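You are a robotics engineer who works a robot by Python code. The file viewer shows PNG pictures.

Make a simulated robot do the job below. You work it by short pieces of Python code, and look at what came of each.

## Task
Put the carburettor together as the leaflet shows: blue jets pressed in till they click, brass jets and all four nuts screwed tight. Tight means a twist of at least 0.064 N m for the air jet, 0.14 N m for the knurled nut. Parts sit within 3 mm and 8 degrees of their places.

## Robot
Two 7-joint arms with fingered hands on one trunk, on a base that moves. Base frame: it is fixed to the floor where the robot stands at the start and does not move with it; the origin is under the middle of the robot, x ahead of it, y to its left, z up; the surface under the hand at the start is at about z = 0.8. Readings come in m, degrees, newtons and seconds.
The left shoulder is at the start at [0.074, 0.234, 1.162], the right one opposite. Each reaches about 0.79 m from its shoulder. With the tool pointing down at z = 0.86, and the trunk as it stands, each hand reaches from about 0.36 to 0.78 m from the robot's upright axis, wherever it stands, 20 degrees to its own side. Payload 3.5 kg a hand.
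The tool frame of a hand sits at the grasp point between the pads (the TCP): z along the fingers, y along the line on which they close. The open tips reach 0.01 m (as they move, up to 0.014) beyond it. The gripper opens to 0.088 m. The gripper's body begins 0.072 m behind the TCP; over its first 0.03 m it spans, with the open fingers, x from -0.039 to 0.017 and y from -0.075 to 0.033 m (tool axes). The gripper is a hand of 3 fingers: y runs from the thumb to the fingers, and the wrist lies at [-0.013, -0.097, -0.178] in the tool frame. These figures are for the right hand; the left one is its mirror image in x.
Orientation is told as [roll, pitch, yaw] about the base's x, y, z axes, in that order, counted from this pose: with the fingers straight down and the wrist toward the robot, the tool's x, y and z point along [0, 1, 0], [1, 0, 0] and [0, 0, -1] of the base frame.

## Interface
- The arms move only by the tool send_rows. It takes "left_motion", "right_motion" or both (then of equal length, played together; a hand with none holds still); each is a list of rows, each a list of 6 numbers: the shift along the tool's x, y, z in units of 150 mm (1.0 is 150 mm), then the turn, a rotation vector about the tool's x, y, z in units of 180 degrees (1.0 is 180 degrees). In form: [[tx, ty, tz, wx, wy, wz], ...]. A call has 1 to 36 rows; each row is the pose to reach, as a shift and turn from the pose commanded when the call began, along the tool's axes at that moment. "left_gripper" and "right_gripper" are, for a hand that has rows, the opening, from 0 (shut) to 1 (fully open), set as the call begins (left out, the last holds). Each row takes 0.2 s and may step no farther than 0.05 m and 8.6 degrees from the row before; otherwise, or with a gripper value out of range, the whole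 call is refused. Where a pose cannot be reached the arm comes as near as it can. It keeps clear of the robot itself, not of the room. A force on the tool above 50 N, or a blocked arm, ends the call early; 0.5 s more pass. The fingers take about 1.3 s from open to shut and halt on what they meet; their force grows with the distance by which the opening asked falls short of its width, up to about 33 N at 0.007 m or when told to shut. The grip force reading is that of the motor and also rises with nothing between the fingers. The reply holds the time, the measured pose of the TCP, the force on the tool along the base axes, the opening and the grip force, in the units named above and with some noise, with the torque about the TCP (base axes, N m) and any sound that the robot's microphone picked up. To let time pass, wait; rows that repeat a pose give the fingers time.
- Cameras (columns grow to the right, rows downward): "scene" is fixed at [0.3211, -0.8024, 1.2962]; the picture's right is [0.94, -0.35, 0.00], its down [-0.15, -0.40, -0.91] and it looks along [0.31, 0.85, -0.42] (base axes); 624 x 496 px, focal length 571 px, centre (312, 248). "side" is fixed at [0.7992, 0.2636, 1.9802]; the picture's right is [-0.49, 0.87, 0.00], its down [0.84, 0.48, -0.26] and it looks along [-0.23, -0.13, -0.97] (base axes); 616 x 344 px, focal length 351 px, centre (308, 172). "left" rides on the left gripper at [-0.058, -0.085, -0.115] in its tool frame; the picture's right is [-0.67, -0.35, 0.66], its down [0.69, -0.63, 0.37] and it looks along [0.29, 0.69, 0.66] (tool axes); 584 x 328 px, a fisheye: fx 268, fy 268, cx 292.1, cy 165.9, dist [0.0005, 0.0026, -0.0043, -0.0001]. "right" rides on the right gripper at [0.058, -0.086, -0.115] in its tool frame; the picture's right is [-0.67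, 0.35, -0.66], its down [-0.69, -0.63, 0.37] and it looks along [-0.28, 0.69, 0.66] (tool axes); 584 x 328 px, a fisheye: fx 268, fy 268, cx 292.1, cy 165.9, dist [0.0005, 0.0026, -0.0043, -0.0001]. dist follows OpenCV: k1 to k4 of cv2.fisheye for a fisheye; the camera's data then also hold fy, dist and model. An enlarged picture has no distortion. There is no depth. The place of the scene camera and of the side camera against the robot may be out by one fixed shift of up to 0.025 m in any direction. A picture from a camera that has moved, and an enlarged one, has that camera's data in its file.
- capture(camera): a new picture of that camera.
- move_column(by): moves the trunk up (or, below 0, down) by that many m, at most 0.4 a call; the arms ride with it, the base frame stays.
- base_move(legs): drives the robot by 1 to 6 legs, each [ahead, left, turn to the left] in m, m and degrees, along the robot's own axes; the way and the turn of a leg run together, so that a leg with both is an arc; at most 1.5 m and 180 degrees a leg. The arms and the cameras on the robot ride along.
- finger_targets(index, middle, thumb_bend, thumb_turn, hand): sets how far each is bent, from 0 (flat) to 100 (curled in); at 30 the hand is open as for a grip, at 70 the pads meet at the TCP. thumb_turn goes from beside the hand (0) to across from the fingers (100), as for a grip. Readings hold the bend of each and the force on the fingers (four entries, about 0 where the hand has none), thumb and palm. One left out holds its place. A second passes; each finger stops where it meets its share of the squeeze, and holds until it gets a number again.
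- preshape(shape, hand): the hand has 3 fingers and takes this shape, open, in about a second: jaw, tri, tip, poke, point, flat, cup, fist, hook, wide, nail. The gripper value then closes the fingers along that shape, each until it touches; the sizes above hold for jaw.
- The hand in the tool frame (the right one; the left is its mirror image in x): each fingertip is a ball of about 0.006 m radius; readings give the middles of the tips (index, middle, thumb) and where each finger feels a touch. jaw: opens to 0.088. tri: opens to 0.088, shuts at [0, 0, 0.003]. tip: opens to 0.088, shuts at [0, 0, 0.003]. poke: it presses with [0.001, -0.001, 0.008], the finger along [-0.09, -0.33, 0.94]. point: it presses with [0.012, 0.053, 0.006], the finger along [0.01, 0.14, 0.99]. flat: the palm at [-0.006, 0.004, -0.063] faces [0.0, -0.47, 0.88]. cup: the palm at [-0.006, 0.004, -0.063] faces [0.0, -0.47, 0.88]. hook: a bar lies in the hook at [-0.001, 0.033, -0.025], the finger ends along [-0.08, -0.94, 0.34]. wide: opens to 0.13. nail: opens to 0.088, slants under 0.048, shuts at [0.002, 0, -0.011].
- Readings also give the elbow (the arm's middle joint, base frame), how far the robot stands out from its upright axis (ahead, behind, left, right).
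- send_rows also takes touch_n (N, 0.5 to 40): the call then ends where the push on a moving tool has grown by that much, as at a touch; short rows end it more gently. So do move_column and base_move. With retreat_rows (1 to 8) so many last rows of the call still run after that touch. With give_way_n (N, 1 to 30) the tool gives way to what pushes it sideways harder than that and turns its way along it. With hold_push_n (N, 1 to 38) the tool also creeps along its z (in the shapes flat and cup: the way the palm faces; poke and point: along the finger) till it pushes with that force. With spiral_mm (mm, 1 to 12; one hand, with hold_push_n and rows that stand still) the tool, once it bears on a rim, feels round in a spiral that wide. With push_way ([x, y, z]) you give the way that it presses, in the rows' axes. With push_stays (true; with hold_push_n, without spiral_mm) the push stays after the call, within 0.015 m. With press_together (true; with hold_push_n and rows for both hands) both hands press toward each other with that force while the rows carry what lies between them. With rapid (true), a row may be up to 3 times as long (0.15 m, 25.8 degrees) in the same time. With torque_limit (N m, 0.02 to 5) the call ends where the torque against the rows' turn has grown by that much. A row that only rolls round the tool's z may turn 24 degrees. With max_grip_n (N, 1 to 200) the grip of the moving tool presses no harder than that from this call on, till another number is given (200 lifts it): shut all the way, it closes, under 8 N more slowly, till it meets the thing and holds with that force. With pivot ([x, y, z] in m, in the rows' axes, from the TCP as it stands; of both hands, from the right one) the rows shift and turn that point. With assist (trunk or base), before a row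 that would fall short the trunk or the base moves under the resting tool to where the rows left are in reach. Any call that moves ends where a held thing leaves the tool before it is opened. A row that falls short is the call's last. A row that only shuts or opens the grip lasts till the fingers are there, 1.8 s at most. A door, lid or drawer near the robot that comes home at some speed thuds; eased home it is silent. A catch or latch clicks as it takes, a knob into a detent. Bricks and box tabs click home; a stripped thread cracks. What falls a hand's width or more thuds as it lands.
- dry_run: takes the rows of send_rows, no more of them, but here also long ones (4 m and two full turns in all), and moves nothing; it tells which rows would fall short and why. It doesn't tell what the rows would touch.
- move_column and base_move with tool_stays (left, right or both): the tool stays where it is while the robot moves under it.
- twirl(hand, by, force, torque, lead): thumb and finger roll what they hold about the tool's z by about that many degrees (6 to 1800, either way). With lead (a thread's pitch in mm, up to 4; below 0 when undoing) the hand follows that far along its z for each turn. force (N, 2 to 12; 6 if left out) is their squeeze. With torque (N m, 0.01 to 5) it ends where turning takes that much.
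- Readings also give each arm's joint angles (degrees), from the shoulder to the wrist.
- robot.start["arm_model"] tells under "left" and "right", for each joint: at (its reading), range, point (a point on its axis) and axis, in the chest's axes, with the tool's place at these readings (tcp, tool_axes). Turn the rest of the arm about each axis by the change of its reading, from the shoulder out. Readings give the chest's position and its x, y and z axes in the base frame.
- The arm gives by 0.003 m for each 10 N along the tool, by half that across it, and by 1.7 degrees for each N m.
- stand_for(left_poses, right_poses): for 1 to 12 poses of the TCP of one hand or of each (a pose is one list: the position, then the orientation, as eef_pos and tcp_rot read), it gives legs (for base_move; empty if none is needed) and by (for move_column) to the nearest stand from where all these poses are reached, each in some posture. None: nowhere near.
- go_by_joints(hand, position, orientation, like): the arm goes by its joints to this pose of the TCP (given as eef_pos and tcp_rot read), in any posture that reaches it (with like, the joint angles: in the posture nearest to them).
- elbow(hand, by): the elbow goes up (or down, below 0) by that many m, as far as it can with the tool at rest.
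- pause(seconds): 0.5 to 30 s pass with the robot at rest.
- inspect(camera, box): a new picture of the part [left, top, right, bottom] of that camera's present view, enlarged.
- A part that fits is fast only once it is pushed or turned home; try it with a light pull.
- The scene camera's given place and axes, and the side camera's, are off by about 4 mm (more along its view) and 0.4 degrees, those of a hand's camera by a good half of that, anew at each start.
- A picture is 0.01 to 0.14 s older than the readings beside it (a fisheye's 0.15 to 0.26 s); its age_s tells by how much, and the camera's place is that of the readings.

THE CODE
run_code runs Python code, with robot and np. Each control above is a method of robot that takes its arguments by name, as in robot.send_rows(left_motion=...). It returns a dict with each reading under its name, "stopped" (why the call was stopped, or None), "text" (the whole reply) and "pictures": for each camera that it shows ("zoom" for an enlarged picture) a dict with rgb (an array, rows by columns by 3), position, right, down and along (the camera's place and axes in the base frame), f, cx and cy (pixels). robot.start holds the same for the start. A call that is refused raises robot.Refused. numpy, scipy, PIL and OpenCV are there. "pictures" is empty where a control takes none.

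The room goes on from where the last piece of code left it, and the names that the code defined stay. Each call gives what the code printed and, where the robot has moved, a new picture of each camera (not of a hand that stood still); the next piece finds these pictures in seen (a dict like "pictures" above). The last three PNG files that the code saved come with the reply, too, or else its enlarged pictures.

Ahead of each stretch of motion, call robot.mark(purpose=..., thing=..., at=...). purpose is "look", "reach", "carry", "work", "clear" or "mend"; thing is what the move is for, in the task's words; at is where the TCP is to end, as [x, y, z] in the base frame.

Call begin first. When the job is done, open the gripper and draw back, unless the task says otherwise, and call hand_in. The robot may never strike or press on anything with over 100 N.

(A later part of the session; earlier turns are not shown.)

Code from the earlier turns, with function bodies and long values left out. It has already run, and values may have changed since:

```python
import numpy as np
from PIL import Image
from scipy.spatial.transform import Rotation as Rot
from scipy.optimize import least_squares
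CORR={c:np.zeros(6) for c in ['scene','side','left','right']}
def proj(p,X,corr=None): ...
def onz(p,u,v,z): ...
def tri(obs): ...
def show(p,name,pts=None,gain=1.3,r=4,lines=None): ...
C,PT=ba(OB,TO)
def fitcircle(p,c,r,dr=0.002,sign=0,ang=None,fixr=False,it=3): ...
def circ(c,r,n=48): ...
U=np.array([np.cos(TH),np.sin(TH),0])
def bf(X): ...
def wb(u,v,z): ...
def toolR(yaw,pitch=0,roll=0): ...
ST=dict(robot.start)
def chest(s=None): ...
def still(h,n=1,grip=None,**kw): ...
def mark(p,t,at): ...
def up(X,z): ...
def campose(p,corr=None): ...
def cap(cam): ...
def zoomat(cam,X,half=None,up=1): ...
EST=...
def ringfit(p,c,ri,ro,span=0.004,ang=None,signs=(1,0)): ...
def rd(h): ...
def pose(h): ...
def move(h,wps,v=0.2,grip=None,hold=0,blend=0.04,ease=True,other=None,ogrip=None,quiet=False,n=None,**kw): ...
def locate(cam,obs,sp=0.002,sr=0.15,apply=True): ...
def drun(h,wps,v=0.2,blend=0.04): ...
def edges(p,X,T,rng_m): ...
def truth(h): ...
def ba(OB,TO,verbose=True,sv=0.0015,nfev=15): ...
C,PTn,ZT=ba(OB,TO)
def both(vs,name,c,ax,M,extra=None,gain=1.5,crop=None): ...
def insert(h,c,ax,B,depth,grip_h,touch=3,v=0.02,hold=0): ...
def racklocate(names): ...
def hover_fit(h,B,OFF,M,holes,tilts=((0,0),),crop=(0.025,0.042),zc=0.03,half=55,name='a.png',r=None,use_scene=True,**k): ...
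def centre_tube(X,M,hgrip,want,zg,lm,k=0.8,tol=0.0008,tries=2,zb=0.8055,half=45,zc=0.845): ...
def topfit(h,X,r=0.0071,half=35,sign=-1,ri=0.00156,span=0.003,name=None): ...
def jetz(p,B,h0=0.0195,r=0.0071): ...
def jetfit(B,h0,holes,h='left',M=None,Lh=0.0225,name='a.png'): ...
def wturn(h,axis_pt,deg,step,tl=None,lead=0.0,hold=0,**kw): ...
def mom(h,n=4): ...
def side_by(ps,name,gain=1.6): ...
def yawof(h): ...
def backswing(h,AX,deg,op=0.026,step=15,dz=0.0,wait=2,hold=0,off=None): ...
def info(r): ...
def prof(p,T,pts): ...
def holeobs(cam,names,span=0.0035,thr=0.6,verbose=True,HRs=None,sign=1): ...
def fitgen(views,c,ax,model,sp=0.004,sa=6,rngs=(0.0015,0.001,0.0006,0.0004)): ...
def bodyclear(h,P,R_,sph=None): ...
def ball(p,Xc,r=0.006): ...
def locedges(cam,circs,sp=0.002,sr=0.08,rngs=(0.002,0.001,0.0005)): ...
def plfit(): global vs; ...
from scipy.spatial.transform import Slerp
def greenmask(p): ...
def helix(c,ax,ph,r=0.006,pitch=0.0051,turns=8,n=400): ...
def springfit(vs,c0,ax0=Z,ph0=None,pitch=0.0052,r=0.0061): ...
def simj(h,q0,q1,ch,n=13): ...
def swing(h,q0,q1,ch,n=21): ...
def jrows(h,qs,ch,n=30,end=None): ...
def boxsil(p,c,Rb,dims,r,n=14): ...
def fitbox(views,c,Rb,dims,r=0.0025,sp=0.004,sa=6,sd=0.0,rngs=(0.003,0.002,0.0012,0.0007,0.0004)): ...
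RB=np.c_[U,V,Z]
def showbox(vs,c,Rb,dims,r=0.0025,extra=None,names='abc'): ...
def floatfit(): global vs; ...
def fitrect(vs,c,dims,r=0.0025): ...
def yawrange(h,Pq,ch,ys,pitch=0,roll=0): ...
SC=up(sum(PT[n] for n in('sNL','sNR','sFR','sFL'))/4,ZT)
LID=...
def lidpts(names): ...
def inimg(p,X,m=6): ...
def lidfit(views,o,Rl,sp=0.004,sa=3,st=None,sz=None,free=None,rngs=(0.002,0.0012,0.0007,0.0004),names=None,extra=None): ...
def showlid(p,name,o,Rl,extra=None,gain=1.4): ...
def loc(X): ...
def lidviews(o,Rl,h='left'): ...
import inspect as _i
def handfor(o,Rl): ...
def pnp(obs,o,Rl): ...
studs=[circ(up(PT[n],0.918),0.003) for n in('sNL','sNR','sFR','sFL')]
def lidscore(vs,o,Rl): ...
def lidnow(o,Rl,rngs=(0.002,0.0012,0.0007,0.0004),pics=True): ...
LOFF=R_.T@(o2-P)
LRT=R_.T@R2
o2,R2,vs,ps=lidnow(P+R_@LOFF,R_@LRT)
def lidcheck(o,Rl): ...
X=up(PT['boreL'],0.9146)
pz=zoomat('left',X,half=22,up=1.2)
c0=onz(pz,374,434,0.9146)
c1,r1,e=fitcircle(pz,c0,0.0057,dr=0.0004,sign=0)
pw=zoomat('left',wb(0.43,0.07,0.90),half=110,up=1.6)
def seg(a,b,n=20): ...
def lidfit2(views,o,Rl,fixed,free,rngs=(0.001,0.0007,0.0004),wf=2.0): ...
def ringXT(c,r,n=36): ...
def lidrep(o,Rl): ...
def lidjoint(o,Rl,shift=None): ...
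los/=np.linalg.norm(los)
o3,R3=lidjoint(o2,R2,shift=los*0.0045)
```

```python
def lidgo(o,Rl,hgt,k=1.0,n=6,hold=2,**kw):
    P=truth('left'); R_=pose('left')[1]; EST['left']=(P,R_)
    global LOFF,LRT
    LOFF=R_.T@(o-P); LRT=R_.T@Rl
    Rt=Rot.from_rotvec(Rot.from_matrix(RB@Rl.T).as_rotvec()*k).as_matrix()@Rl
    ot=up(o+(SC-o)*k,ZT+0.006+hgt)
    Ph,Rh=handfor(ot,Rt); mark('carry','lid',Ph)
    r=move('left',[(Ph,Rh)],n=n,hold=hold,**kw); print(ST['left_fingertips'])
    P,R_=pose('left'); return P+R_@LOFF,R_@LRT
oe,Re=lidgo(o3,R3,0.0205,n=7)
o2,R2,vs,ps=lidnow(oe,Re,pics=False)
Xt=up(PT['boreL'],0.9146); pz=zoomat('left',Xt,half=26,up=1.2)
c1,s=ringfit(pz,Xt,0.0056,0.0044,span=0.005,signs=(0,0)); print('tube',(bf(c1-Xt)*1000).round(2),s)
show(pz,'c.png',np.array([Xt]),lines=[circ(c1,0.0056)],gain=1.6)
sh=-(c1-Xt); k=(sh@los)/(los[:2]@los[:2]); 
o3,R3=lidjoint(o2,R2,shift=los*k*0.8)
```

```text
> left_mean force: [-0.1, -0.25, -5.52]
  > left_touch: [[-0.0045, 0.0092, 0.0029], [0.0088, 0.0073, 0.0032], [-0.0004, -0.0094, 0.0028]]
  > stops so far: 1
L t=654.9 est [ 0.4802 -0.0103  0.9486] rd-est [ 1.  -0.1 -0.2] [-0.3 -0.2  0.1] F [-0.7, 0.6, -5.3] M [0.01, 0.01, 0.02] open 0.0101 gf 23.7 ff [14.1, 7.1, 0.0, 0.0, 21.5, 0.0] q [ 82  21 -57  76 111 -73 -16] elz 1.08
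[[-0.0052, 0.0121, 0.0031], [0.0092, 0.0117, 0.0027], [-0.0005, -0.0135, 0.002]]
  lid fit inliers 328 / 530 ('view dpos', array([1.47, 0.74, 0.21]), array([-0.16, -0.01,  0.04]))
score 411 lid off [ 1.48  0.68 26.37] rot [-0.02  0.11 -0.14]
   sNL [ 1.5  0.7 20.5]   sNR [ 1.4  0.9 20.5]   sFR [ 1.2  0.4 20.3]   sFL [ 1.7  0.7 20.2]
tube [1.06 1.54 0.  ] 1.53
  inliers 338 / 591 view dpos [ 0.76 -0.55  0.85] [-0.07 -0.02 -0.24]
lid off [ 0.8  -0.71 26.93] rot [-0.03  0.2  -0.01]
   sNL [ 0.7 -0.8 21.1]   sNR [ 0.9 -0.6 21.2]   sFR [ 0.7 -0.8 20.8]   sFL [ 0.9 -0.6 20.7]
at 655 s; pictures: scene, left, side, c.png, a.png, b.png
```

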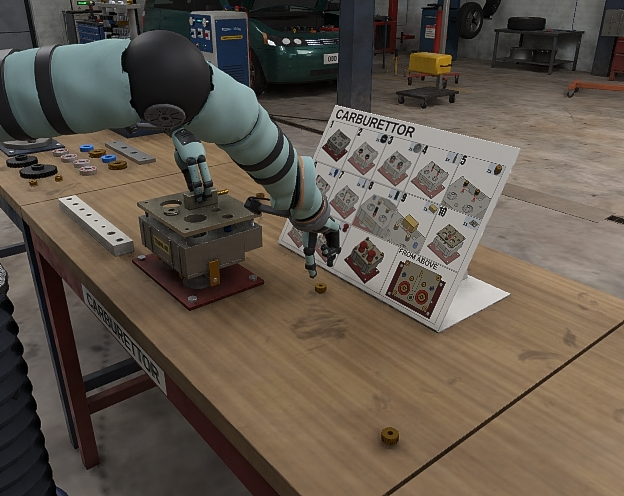

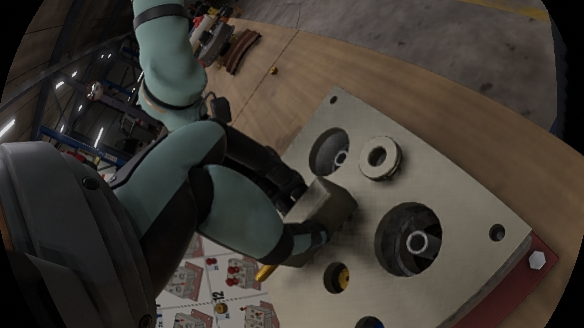

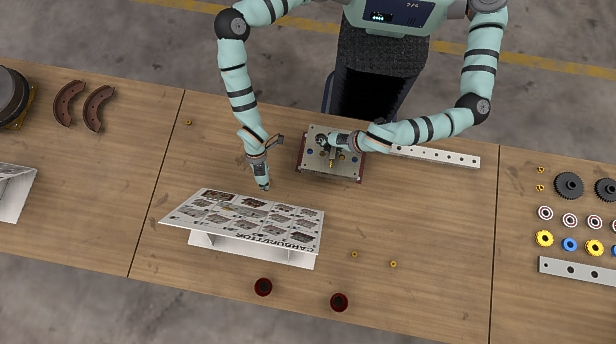

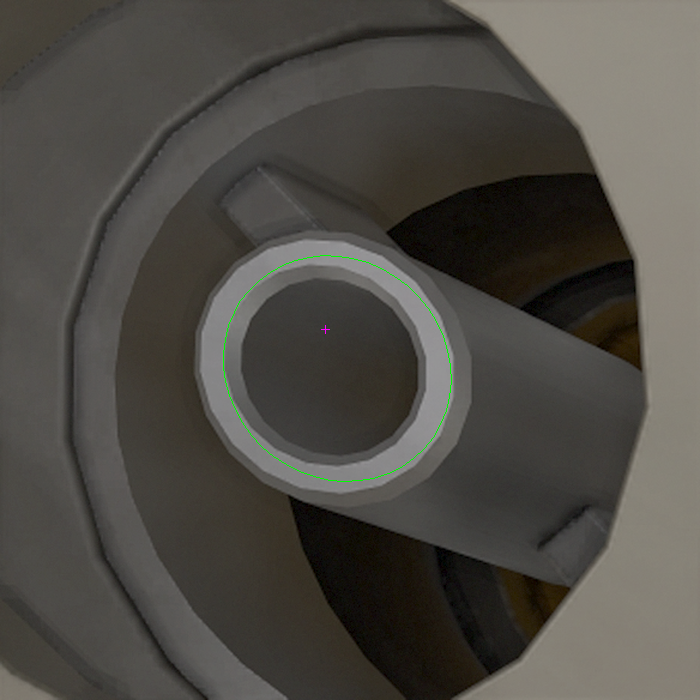

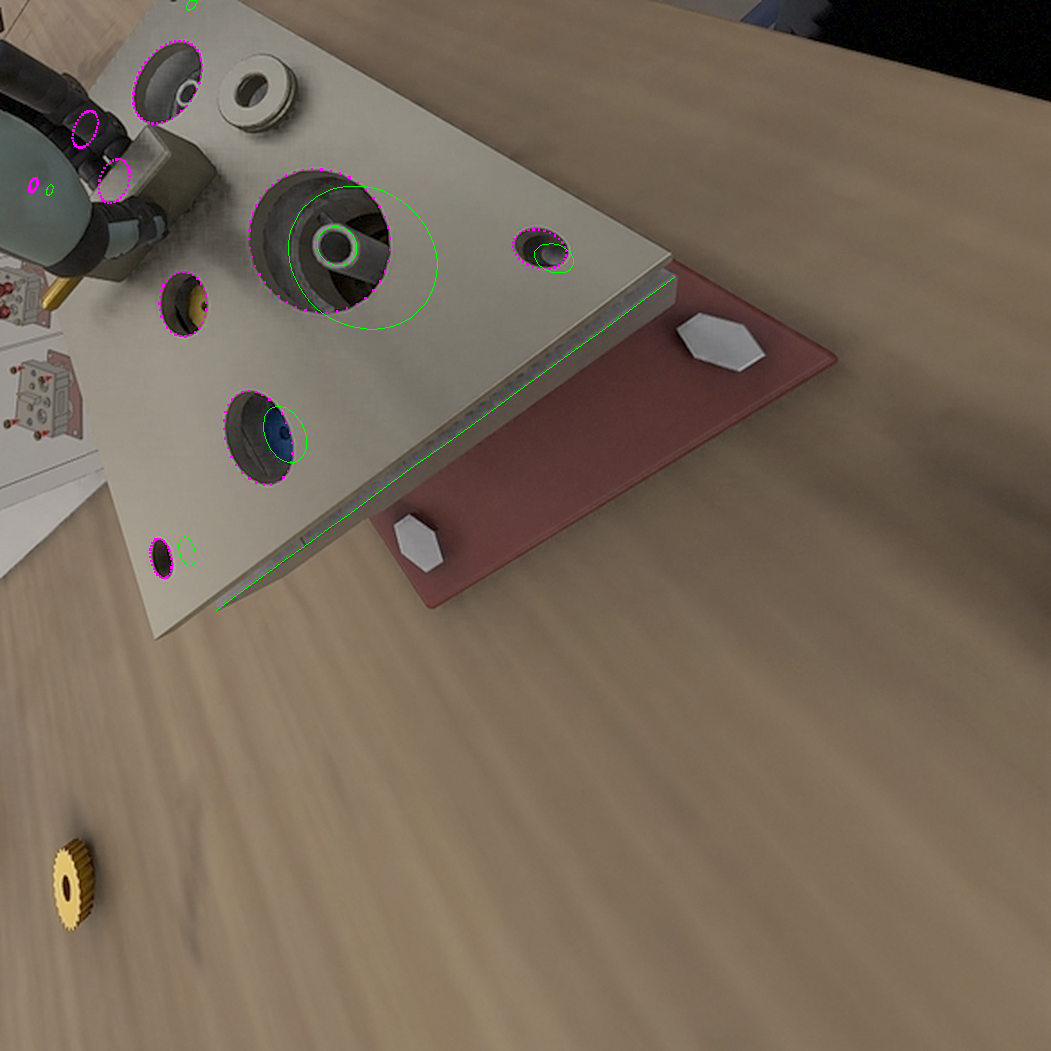

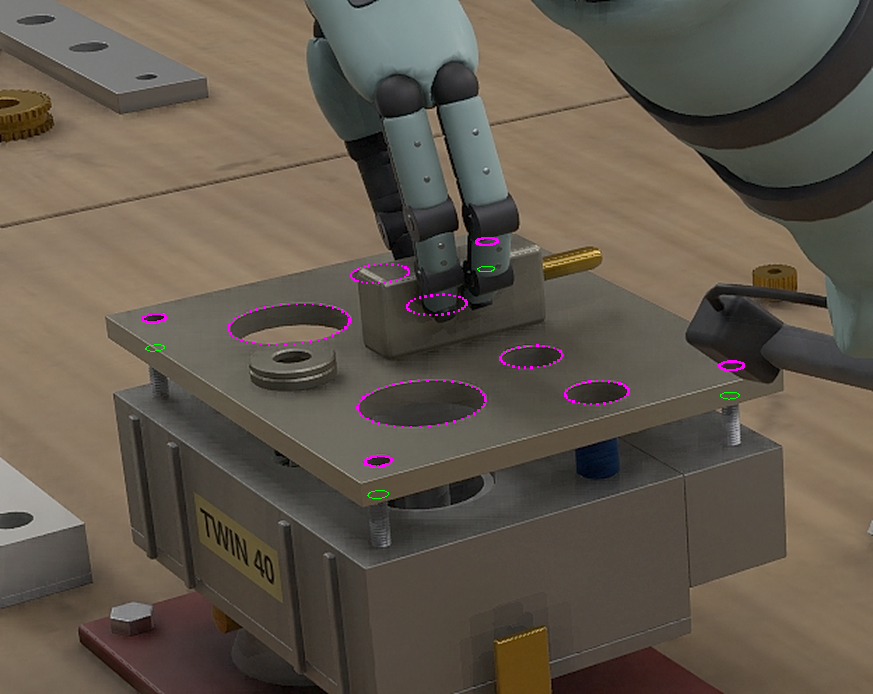

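```python
pz=zoomat('left',Xt,half=26,up=1.2)
c0=onz(pz,326,365,0.9146)
ci,ri,e=fitcircle(pz,c0,0.0050,dr=0.0003,sign=0); co,ro,e2=fitcircle(pz,c0,0.0063,dr=0.0003,sign=0)
print((bf(ci-Xt)*1000).round(2),ri,e,(bf(co-Xt)*1000).round(2),ro,e2)
X=up(PT['sNL'],0.918); pq=zoomat('left',X,half=18,up=1.2)
Xb=o3+R3@np.r_[np.array(LID['sNL'][:2])/1000,-0.006]
show(pq,'b.png',np.array([X]),lines=[circ(X,0.002),circ(Xb,0.00388),circ(Xb+[0,0,0.006],0.00388)],gain=1.8)
XR=up(PT['boreR'],0.9146); pr=zoomat('left',XR,half=16,up=1.2)
show(pr,'c.png',np.array([XR]),lines=[circ(XR,ri),circ(XR,ro)],gain=1.6)
show(pz,'a.png',np.array([Xt]),lines=[circ(ci,ri),circ(co,ro)],gain=1.6)
```

```text
[0.89 1.21 0.  ] 0.005280861060154513 0.00020796714103715535 [0.92 1.18 0.  ] 0.0059162596203651404 0.00017487610845484192
at 655 s; pictures: b.png, c.png, a.png
```

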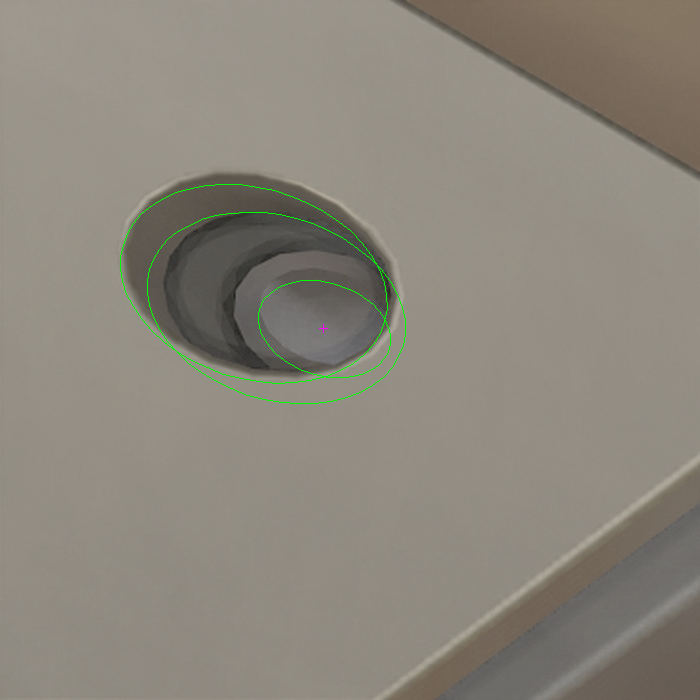

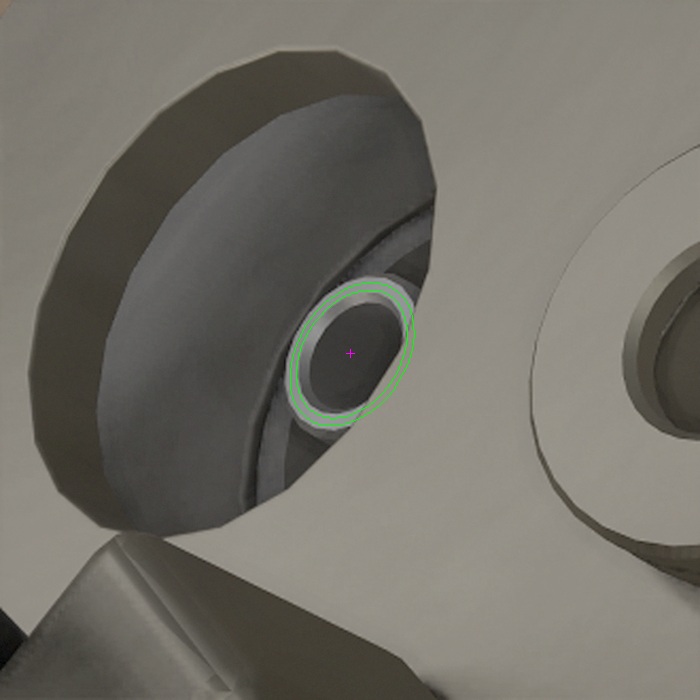

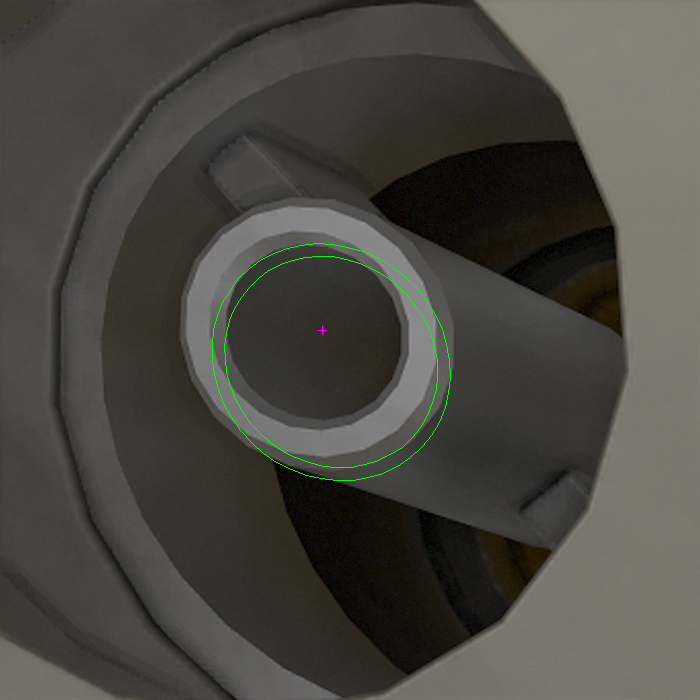

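```python
P=truth('left'); R_=pose('left')[1]; EST['left']=(P,R_)
d=wb(-0.0005,0.00055,0); Pa=P+d+[0,0,-0.003]; Pb=P+d+[0,0,-0.0215]
mark('carry','lid',Pb)
r=move('left',[(Pa,R_,0.001),(Pb,R_)],n=12,hold=2,touch_n=4); info(r)
P,R_=pose('left'); o2,R2,vs,ps=lidnow(up(SC,o3[2]+(P[2]-Pa[2])-0.003),R3)
```

```text
STOPPED: stopped in row 12 (left hand): the force on the tool changed by as much as was asked; the commanded pose now lies on the row's line, as far along as the tool got
  > left_touch: [[-0.0011, 0.0101, 0.0023], [0.0088, 0.0069, 0.0083], [0.0002, -0.0089, 0.0025]]
  > stops so far: 1
  > stopped in row 12 (left hand): the force on the tool changed by as much as was asked; the commanded pose now lies on the row's line, as far along as the tool got
L t=657.8 est [ 0.4804 -0.0103  0.9338] rd-est [-0.9  2.6  0. ] [-0.2 -0.3  0. ] F [-0.4, 1.5, 3.9] M [-0.02, -0.03, -0.07] open 0.0084 gf 23.6 ff [13.1, 7.6, 0.0, 0.0, 21.6, 0.0] q [ 80  21 -57  75 110 -72 -17] elz 1.07
{'stopped': "stopped in row 12 (left hand): the force on the tool changed by as much as was asked; the commanded pose now lies on the row's line, as far along as the tool got", 'time': 657.8, 'stopped in row 12 (left hand)': "the force on the tool changed by as much as was asked; the commanded pose now lies on the row's line, as far along as the tool got"}
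  lid fit inliers 266 / 536 ('view dpos', array([-1.73,  2.33,  4.18]), array([0.03, 0.03, 0.03]))
  lid fit inliers 187 / 528 ('view dpos', array([-0.17,  1.8 ,  0.31]), array([ 0.  ,  0.02, -0.17]))
  lid fit inliers 164 / 530 ('view dpos', array([ 0.92, -0.91, -0.16]), array([ 0.03, -0.02, -0.01]))
score 287 lid off [-0.64  1.15 11.6 ] rot [ 0.23 -0.03  0.19]
   sNL [-1.   0.8  5.9]   sNR [-0.2  1.1  5.3]   sFR [-0.5  1.3  5.3]   sFL [-0.8  1.5  5.9]
at 658 s; pictures: scene, left, side, b.png, a.png
```

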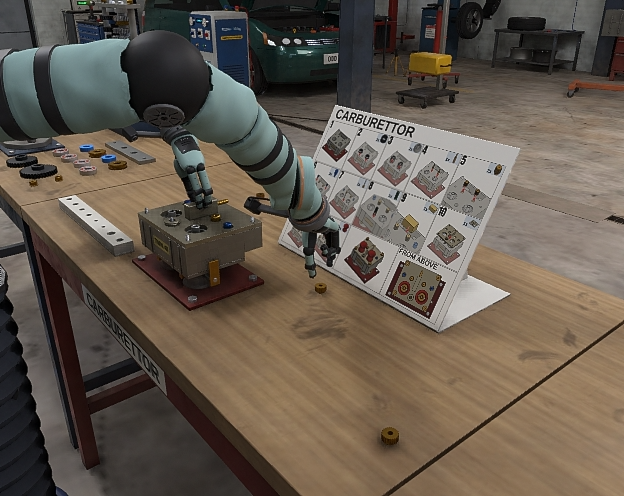

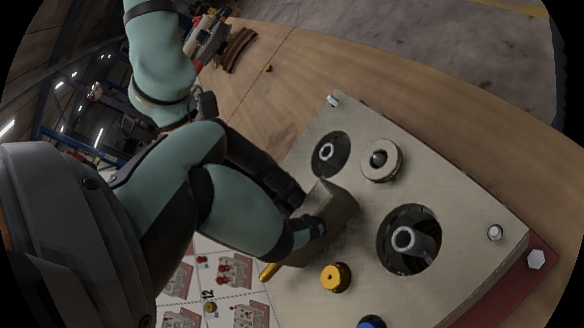

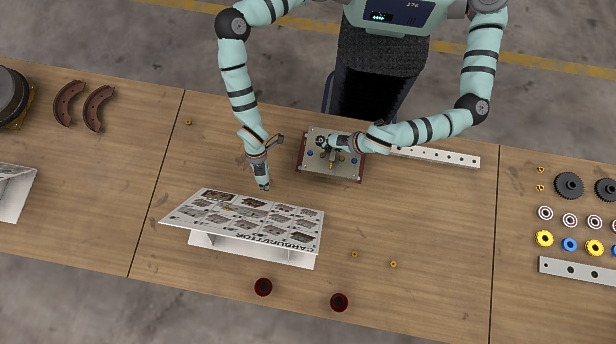

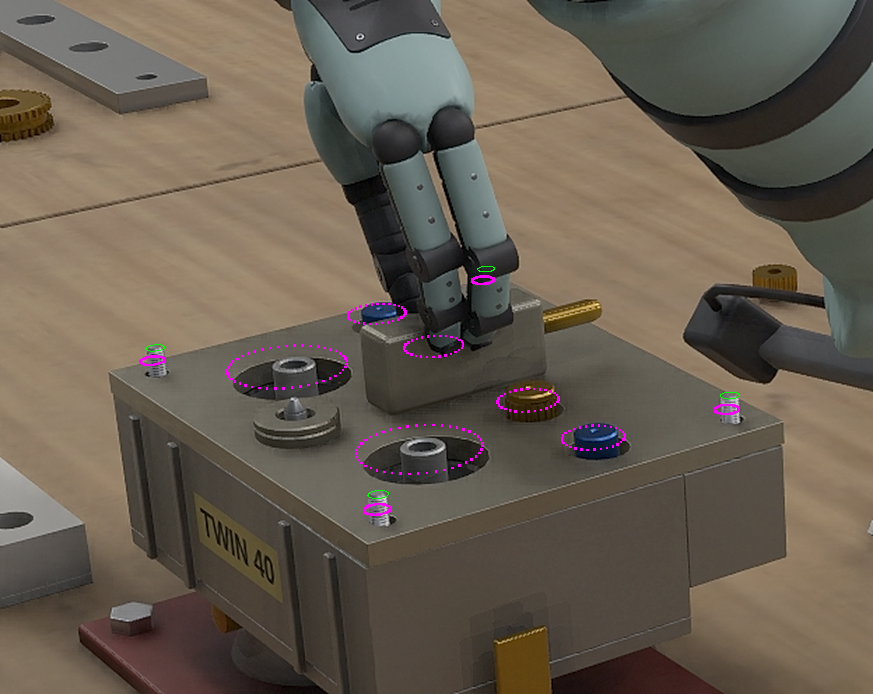

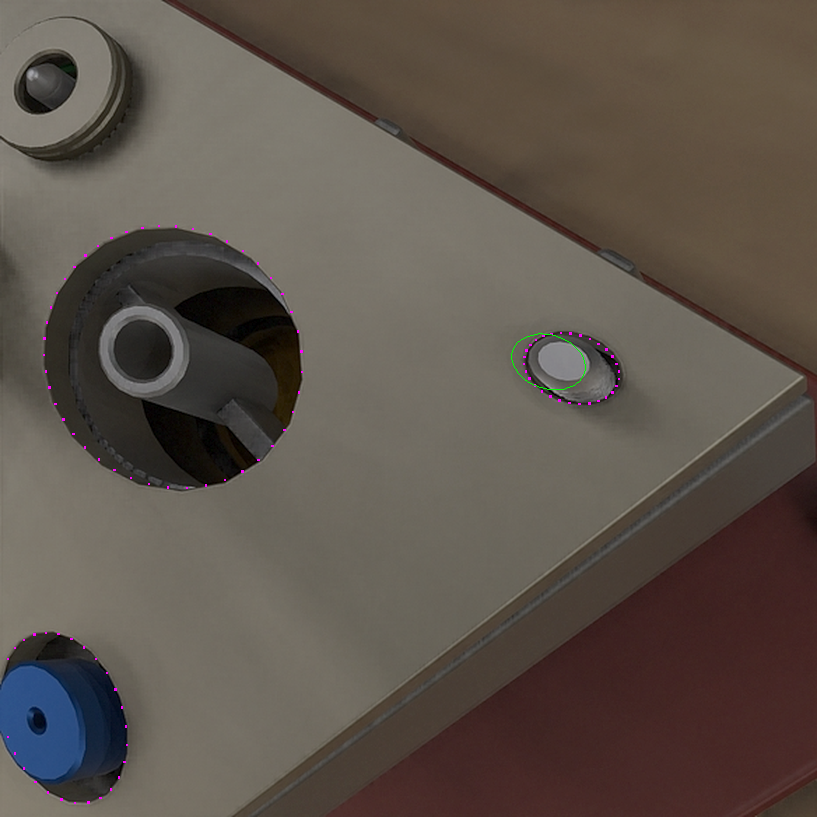

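```python
N1=wb(0.5975,-0.2087,0.815)
pz=zoomat('right',N1-[0,0,0.005],half=35,up=1.3); ps=zoomat('scene',N1-[0,0,0.005],half=16,up=1.2)
ls=[circ(N1,0.01025),circ(N1,0.00325),circ(up(N1,0.8035),0.006)]
show(pz,'a.png',np.array([N1]),lines=ls,gain=1.4); show(ps,'b.png',np.array([N1]),lines=ls,gain=1.4)
pl=zoomat('scene',wb(0.68,-0.06,0.85),half=45,up=1.5); Image.fromarray(pl['rgb']).save('c.png')
```

```text
at 658 s; pictures: a.png, b.png, c.png
```

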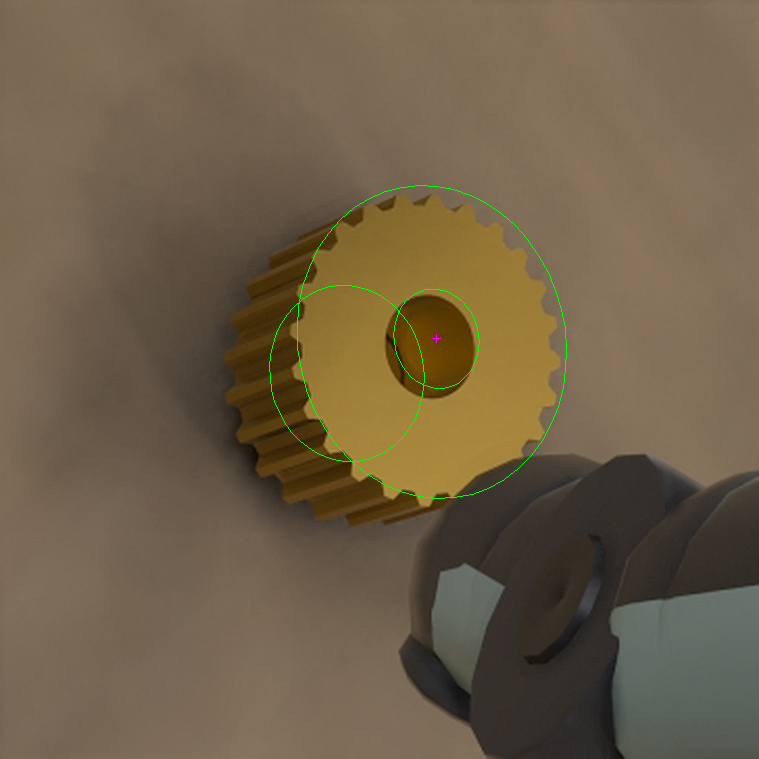

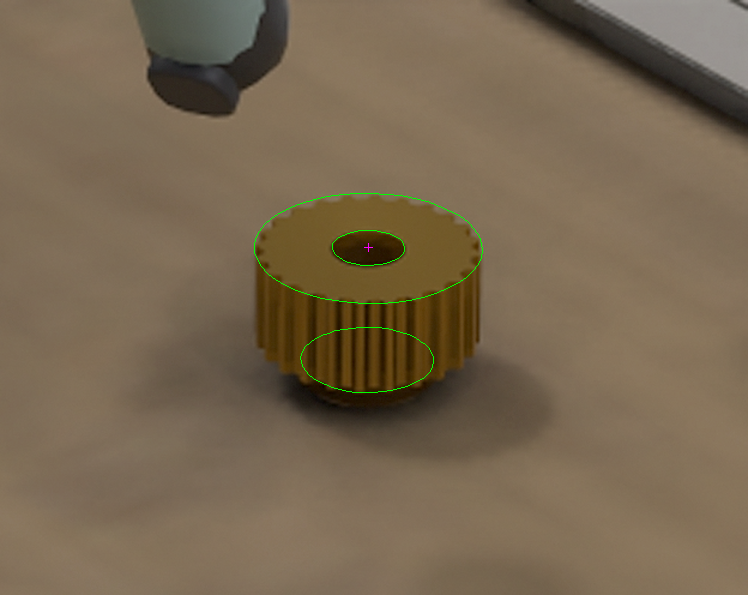

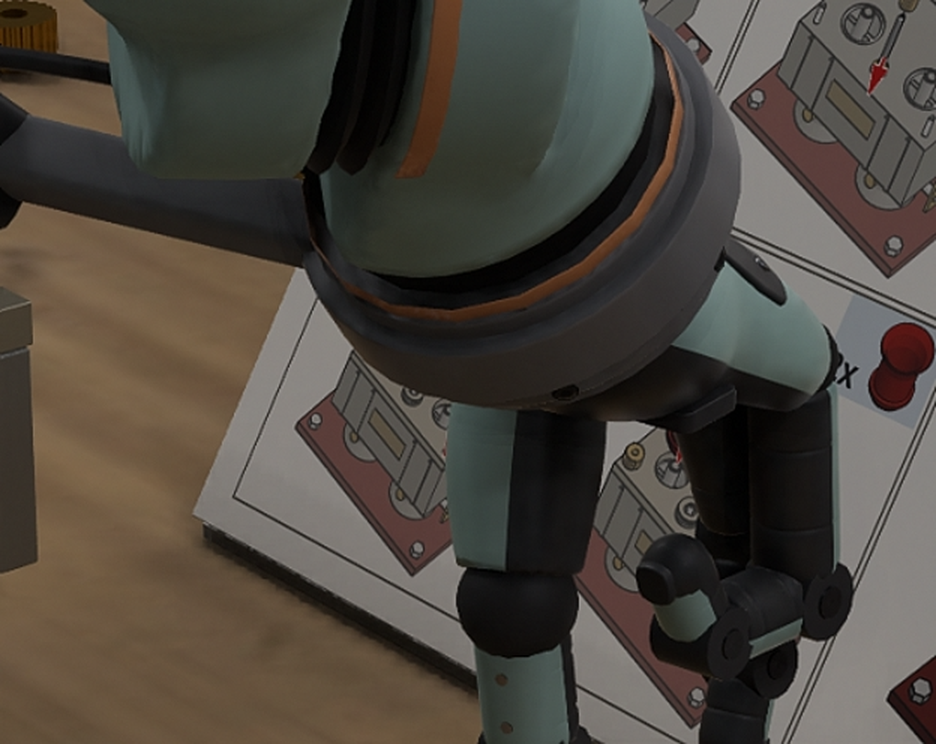

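```python
def nuttop(h,X,name=None,half=30,span=0.004):
    pz=zoomat(h,X,half=half,up=1.2)
    c_,s=ringfit(pz,X,0.0097,0.00345,span=span,signs=(0,0))
    c_,r_,e=fitcircle(pz,c_,0.00345,dr=0.0005,sign=0)
    P=truth(h); R_=pose(h)[1]
    print('  nut top',bf(c_),'score',s,'r',round(r_*1000,2),'res',round(e*1000,2),'in tool',((c_-P)@R_*1000).round(1))
    if name: show(pz,name,P+np.array(ST[h+'_fingertips'])@R_.T,lines=[circ(c_,0.0101),circ(c_,r_)],gain=1.4)
    return c_,pz
c_,pz=nuttop('right',N1,'a.png')
cs,rs,e=fitcircle(ps,N1,0.00345,dr=0.0005,sign=0); print(bf(cs),rs,e)
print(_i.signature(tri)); 
print(ST['right_fingertips'],ST['right_opening'])
print(bf(pose('right')[0]),bf(rd('right')[0]))
ch=chest()
for n,ys in (('sFR',range(-30,150,15)),('sNR',range(-30,170,15))):
    print(n,yawrange('right',up(PT[n],0.92),ch,ys))
for n,ys in (('sFL',range(-150,30,15)),('sNL',range(-170,30,15))):
    print(n,yawrange('left',up(PT[n],0.92),ch,ys))
```

```text
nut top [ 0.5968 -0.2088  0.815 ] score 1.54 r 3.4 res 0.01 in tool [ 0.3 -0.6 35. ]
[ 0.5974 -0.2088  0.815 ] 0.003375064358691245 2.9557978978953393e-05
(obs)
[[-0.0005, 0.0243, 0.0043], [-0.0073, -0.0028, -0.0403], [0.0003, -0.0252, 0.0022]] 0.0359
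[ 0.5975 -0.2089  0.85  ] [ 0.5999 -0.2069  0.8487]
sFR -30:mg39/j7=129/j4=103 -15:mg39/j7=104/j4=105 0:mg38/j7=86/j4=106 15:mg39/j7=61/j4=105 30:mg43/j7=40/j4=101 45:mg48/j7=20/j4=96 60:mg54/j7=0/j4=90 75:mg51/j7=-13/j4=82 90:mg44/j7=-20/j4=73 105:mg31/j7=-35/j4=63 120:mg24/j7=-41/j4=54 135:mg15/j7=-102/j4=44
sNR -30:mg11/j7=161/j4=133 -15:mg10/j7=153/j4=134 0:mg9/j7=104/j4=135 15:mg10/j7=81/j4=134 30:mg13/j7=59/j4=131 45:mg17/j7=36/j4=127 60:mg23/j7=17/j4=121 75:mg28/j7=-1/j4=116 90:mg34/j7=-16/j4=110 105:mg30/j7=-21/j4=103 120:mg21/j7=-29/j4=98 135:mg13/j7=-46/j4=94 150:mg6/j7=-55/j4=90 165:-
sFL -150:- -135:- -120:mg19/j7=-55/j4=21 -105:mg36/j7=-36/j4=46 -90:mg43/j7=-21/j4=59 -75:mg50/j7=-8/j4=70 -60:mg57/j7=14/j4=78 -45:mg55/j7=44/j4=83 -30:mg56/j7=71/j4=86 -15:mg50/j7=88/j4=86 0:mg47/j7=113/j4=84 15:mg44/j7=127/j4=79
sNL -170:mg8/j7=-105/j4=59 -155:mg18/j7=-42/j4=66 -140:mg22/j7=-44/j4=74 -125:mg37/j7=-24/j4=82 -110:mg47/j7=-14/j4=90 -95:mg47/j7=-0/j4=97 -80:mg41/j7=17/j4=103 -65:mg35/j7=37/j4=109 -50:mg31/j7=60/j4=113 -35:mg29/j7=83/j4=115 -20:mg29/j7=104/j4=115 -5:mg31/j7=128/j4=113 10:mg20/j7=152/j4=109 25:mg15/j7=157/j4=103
at 658 s; pictures: a.png
```

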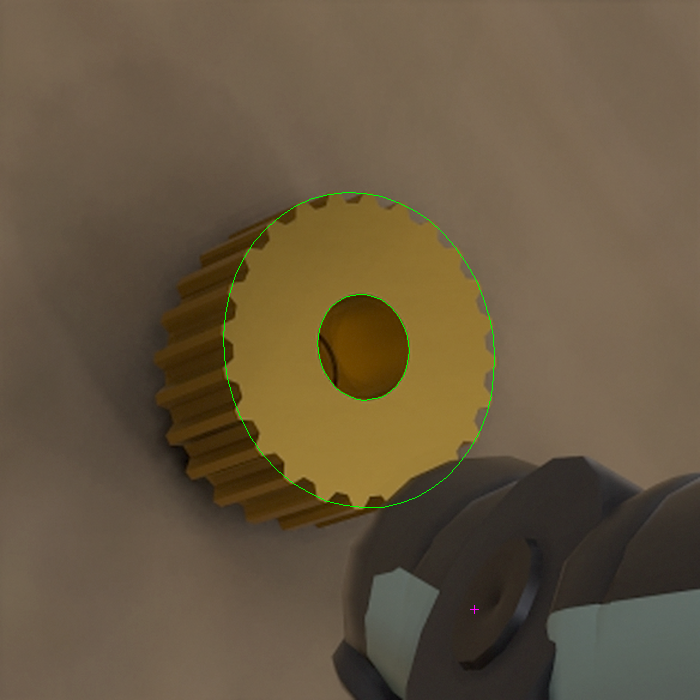

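```python
PL,RLc=pose('left'); Ppark=wb(0.655,0.235,0.92); Rpark=toolR(0)
mark('clear','lid',Ppark)
r=still('left',1,grip=0.036,max_grip_n=200)
PR,RR_=pose('right')
wl=[(PL+[0,0,0.045],RLc,0.03),(up(PL+(Ppark-PL)*0.6,0.975),Slerp([0,1],Rot.from_matrix([RLc,Rpark]))([0.6]).as_matrix()[0],0.05),(Ppark,Rpark)]
Pg=up(PR,0.8160)
mark('reach','knurled nut 1',Pg)
r=move('left',wl,v=0.2,other=[(Pg,RR_)],hold=2)
c_,pz=nuttop('right',N1,'a.png')
ps=zoomat('scene',N1,half=22,up=1.2); P,R_=pose('right')
show(ps,'b.png',P+np.array(ST['right_fingertips'])@R_.T,lines=[circ(N1,0.0101)],gain=1.4)
ps=zoomat('scene',SC+[0,0,0.01],half=80,up=1.4); showlid(ps,'c.png',SC+[0,0,0.006],RB,extra=studs)
```

```text
> left_mean force: [-0.14, 0.19, 0.88]
  > stops so far: 1
L t=659.7 est [ 0.4804 -0.0103  0.9338] rd-est [-0.8  2.6  0.1] [-0.2 -0.3  0.1] F [0.0, 0.3, -0.2] M [0.0, 0.03, 0.0] open 0.0366 gf 0.0 ff [0.0, 0.1, 0.1, 0.1, 0.1, 0.0] q [ 80  21 -58  75 110 -72 -17] elz 1.07
  > left_mean force: [0.03, 0.15, 0.05]
  > right_mean force: [0.11, 0.09, 0.29]
  > stops so far: 1
L t=664.6 est [0.655 0.235 0.92 ] rd-est [ 0.2 -0.8 -3.4] [-0.4 -0.   0.1] F [0.1, 0.5, 0.1] M [-0.02, -0.01, 0.01] open 0.0355 gf 0.2 ff [0.0, 0.0, 0.0, 0.1, 0.0, 0.1] q [ 82  38 -66  68  73 -74  73] elz 1.11
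R t=664.6 est [ 0.5975 -0.2089  0.816 ] rd-est [-0.2  1.4 -0.3] [-0.1  0.  -0. ] F [0.0, 1.0, -0.3] M [-0.02, 0.0, -0.02] open 0.0359 gf 0.1 ff [0.0, 0.0, 0.0, 0.0, 0.0, 0.1] q [  91   63 -117   79   84  -17   42] elz 1.17
  nut top [ 0.597  -0.2094  0.815 ] score 1.37 r 3.38 res 0.01 in tool [-0.3 -0.5  1. ]
at 665 s; pictures: scene, right, left, side, a.png, b.png, c.png
```

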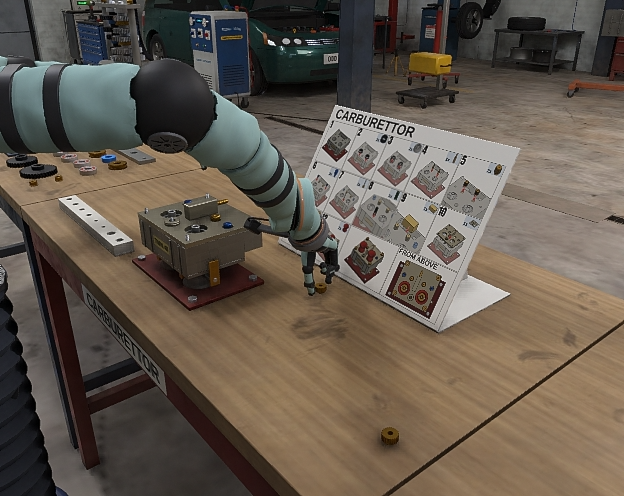

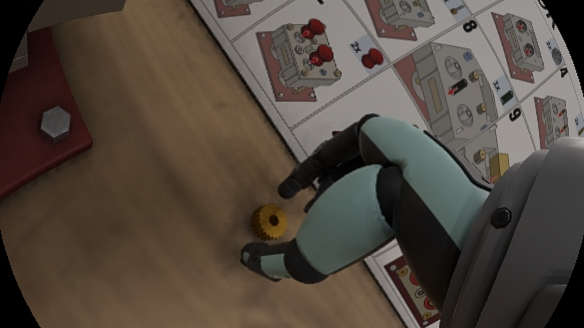

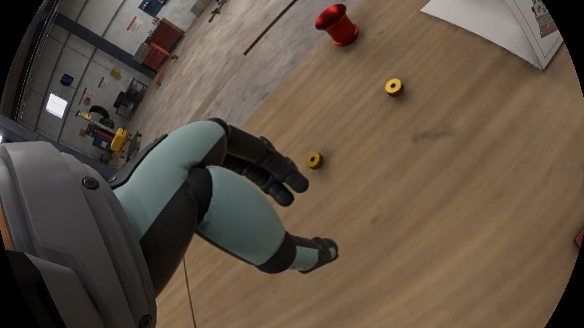

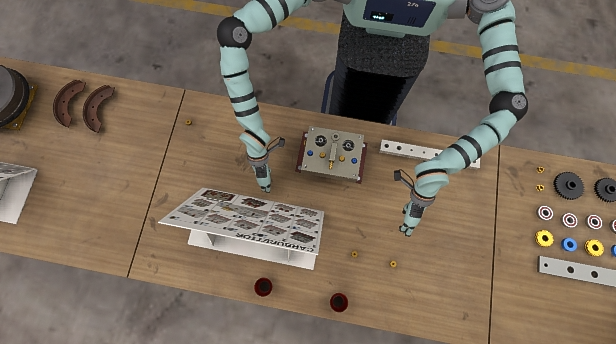

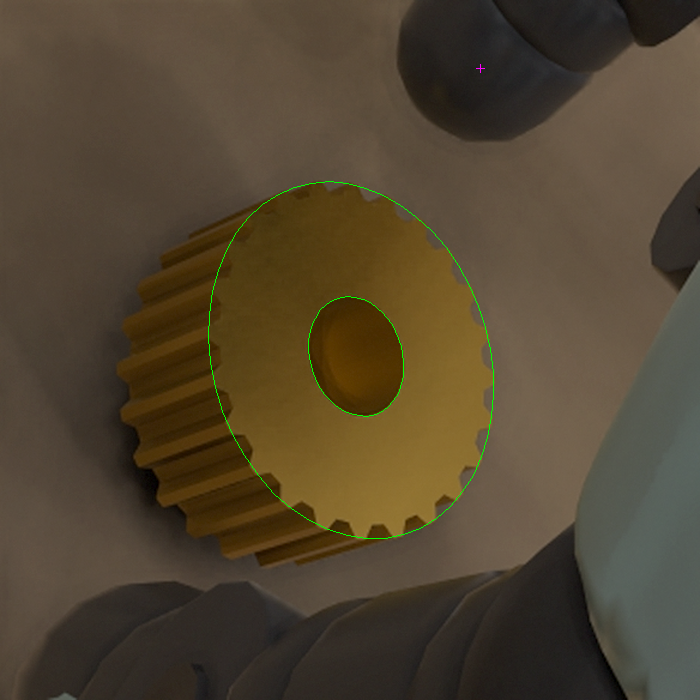

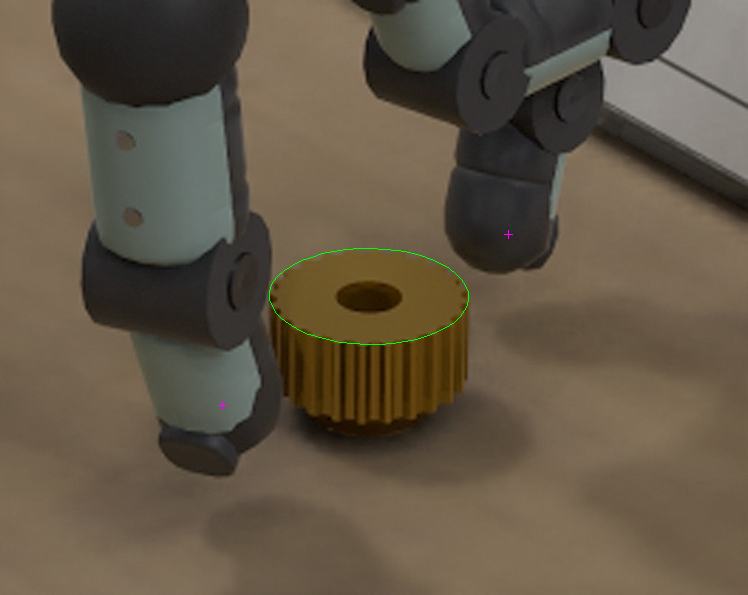

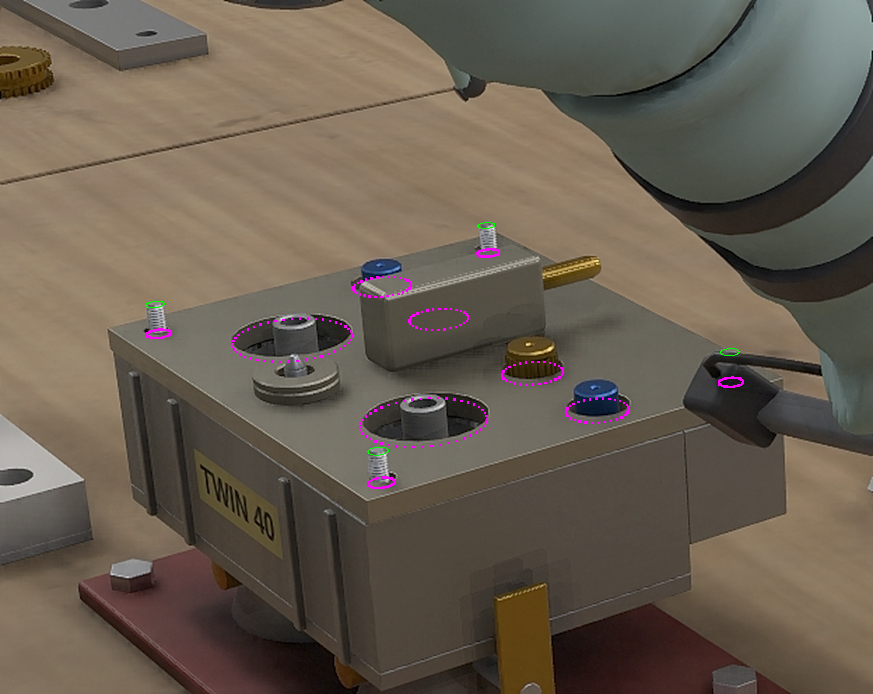

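```python
P,R_=pose('right'); Pg=P+R_@np.array([-0.0003,0.0002,0.0018])
mark('reach','knurled nut 1',Pg)
r=move('right',[(Pg,R_)],n=2,hold=0,quiet=True)
r=still('right',1,grip=0.0,max_grip_n=9)
print(ST['right_fingertips'])
c_,pz=nuttop('right',N1,'a.png')
ps=zoomat('scene',N1,half=22,up=1.2); P,R_=pose('right')
show(ps,'b.png',P+np.array(ST['right_fingertips'])@R_.T,lines=[circ(N1,0.0101)],gain=1.4)
```

```text
> right_mean force: [-0.02, 0.02, -0.03]
  > right_touch: [[-0.0001, 0.0061, 0.0028], -, [-0.0006, -0.0121, 0.0023]]
  > stops so far: 1
R t=666.8 est [ 0.5978 -0.2091  0.8142] rd-est [ 1.4  1.6 -1.1] [-0.1  0.  -0. ] F [0.8, -0.6, 0.5] M [-0.02, 0.02, -0.02] open 0.0134 gf 8.9 ff [9.2, 0.0, 0.1, 0.0, 9.3, 0.1] q [  91   62 -116   78   84  -17   42] elz 1.18
[[0.0006, 0.0091, 0.0028], [-0.0073, -0.0025, -0.044], [0.0002, -0.0162, 0.002]]
  nut top [ 0.5953 -0.2105  0.815 ] score 1.32 r 3.37 res 0.0 in tool [-0.6 -2.7 -0.8]
at 667 s; pictures: scene, right, side, a.png, b.png
```

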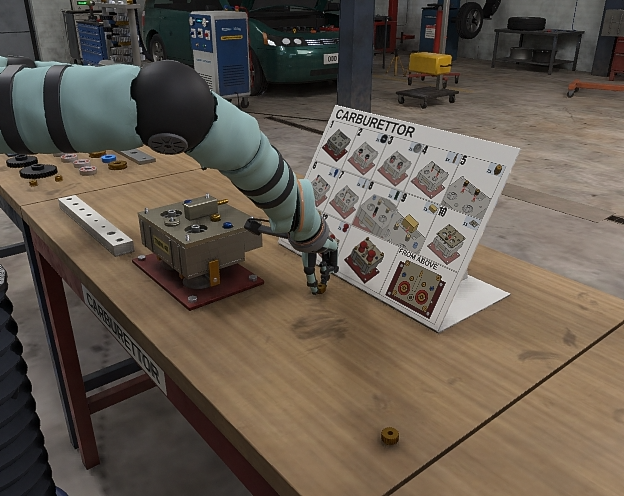

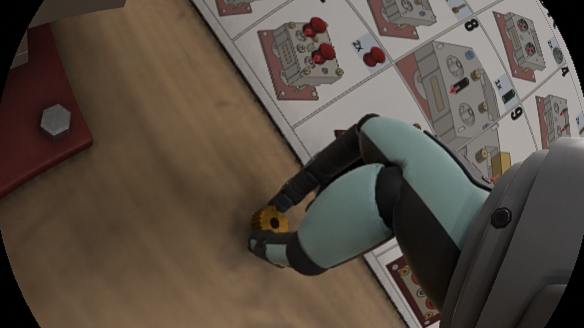

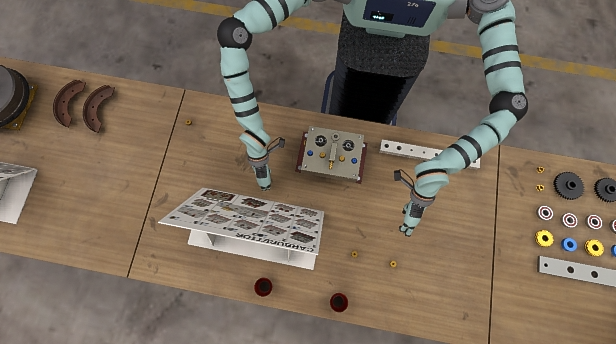

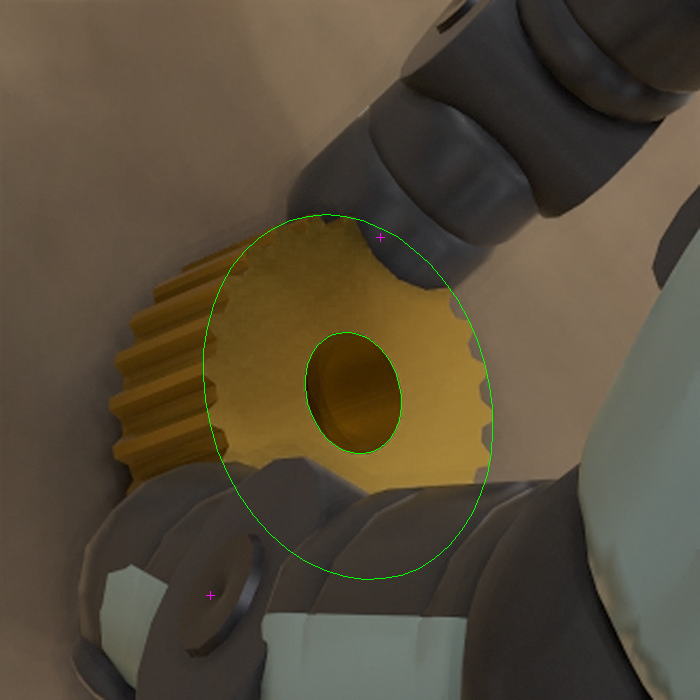

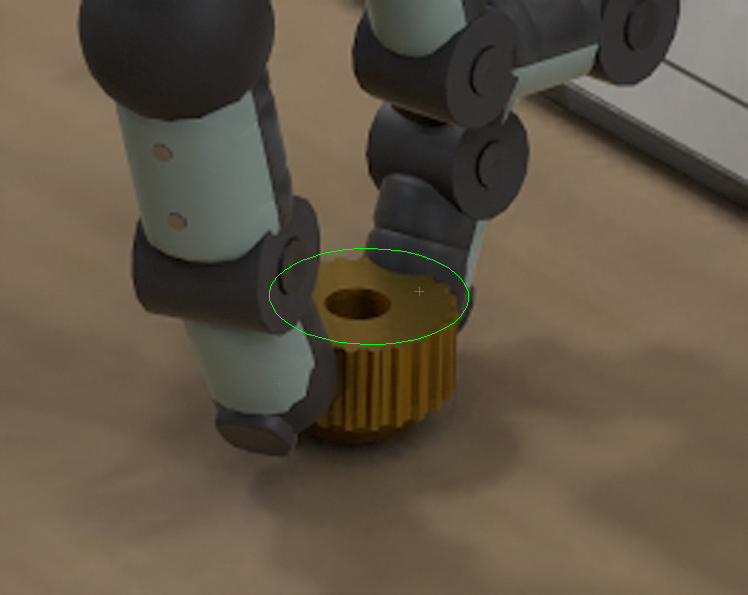

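```python
NOFF=np.array([-0.0004,-0.0028,-0.0008])  # nut top in tool
NH=0.0122; ZS=0.918; ZL=0.9080
def nuthover(h,name,yaw,gap=0.005,off=None):
    R_=toolR(yaw); T=up(PT[name],ZS+gap+NH); return T-R_@(NOFF if off is None else off),R_
P,R_=pose('right'); Ph,Rh=nuthover('right','sFR',80,0.006)
Rm=toolR(45)
wps=[(P+[0,0,0.03],R_,0.02),(up(P+(Ph-P)*0.25,0.955),Rm,0.04),(Ph+[0,0,0.012],Rh,0.012),(Ph,Rh)]
drun('right',wps,v=0.16)
mark('carry','knurled nut 1',Ph)
r=move('right',wps,v=0.16,hold=2)
print(ST['right_fingertips'])
B=up(PT['sFR'],ZS)
pz=zoomat('right',B+[0,0,0.005],half=45,up=1.4); ps=zoomat('scene',B+[0,0,0.005],half=26,up=1.3)
P,R_=pose('right'); T=P+R_@NOFF
ls=[circ(T,0.0101),circ(T,0.0034),circ(B,0.003),circ(up(B,ZL),0.00388)]
show(pz,'a.png',np.array([T]),lines=ls,gain=1.4); show(ps,'b.png',np.array([T]),lines=ls,gain=1.4)
```

```text
16 rows: every row is in reach
leaflet clearance 0.007 at [ 0.598 -0.209  0.814] part 0 wrist-shoulder 0.48 0.495
  > right_mean force: [-0.07, -0.03, -0.4]
  > right_touch: [[-0.0001, 0.0066, 0.0037], -, [0.0008, -0.0122, 0.002]]
  > stops so far: 1
R t=671.2 est [ 0.5423 -0.0844  0.9354] rd-est [ 1.6  0.4 -1.1] [-0.3  0.4 -0.1] F [0.9, 0.1, 0.1] M [0.0, -0.01, 0.01] open 0.0121 gf 9.0 ff [8.7, 0.0, 0.1, 0.0, 8.7, 0.1] q [ 87  64 -83  81 145 -63 -40] elz 1.17
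[[-0.0005, 0.0105, 0.0043], [-0.0069, -0.002, -0.0489], [0.0013, -0.0161, 0.0017]]
at 671 s; pictures: scene, right, side, a.png, b.png
```

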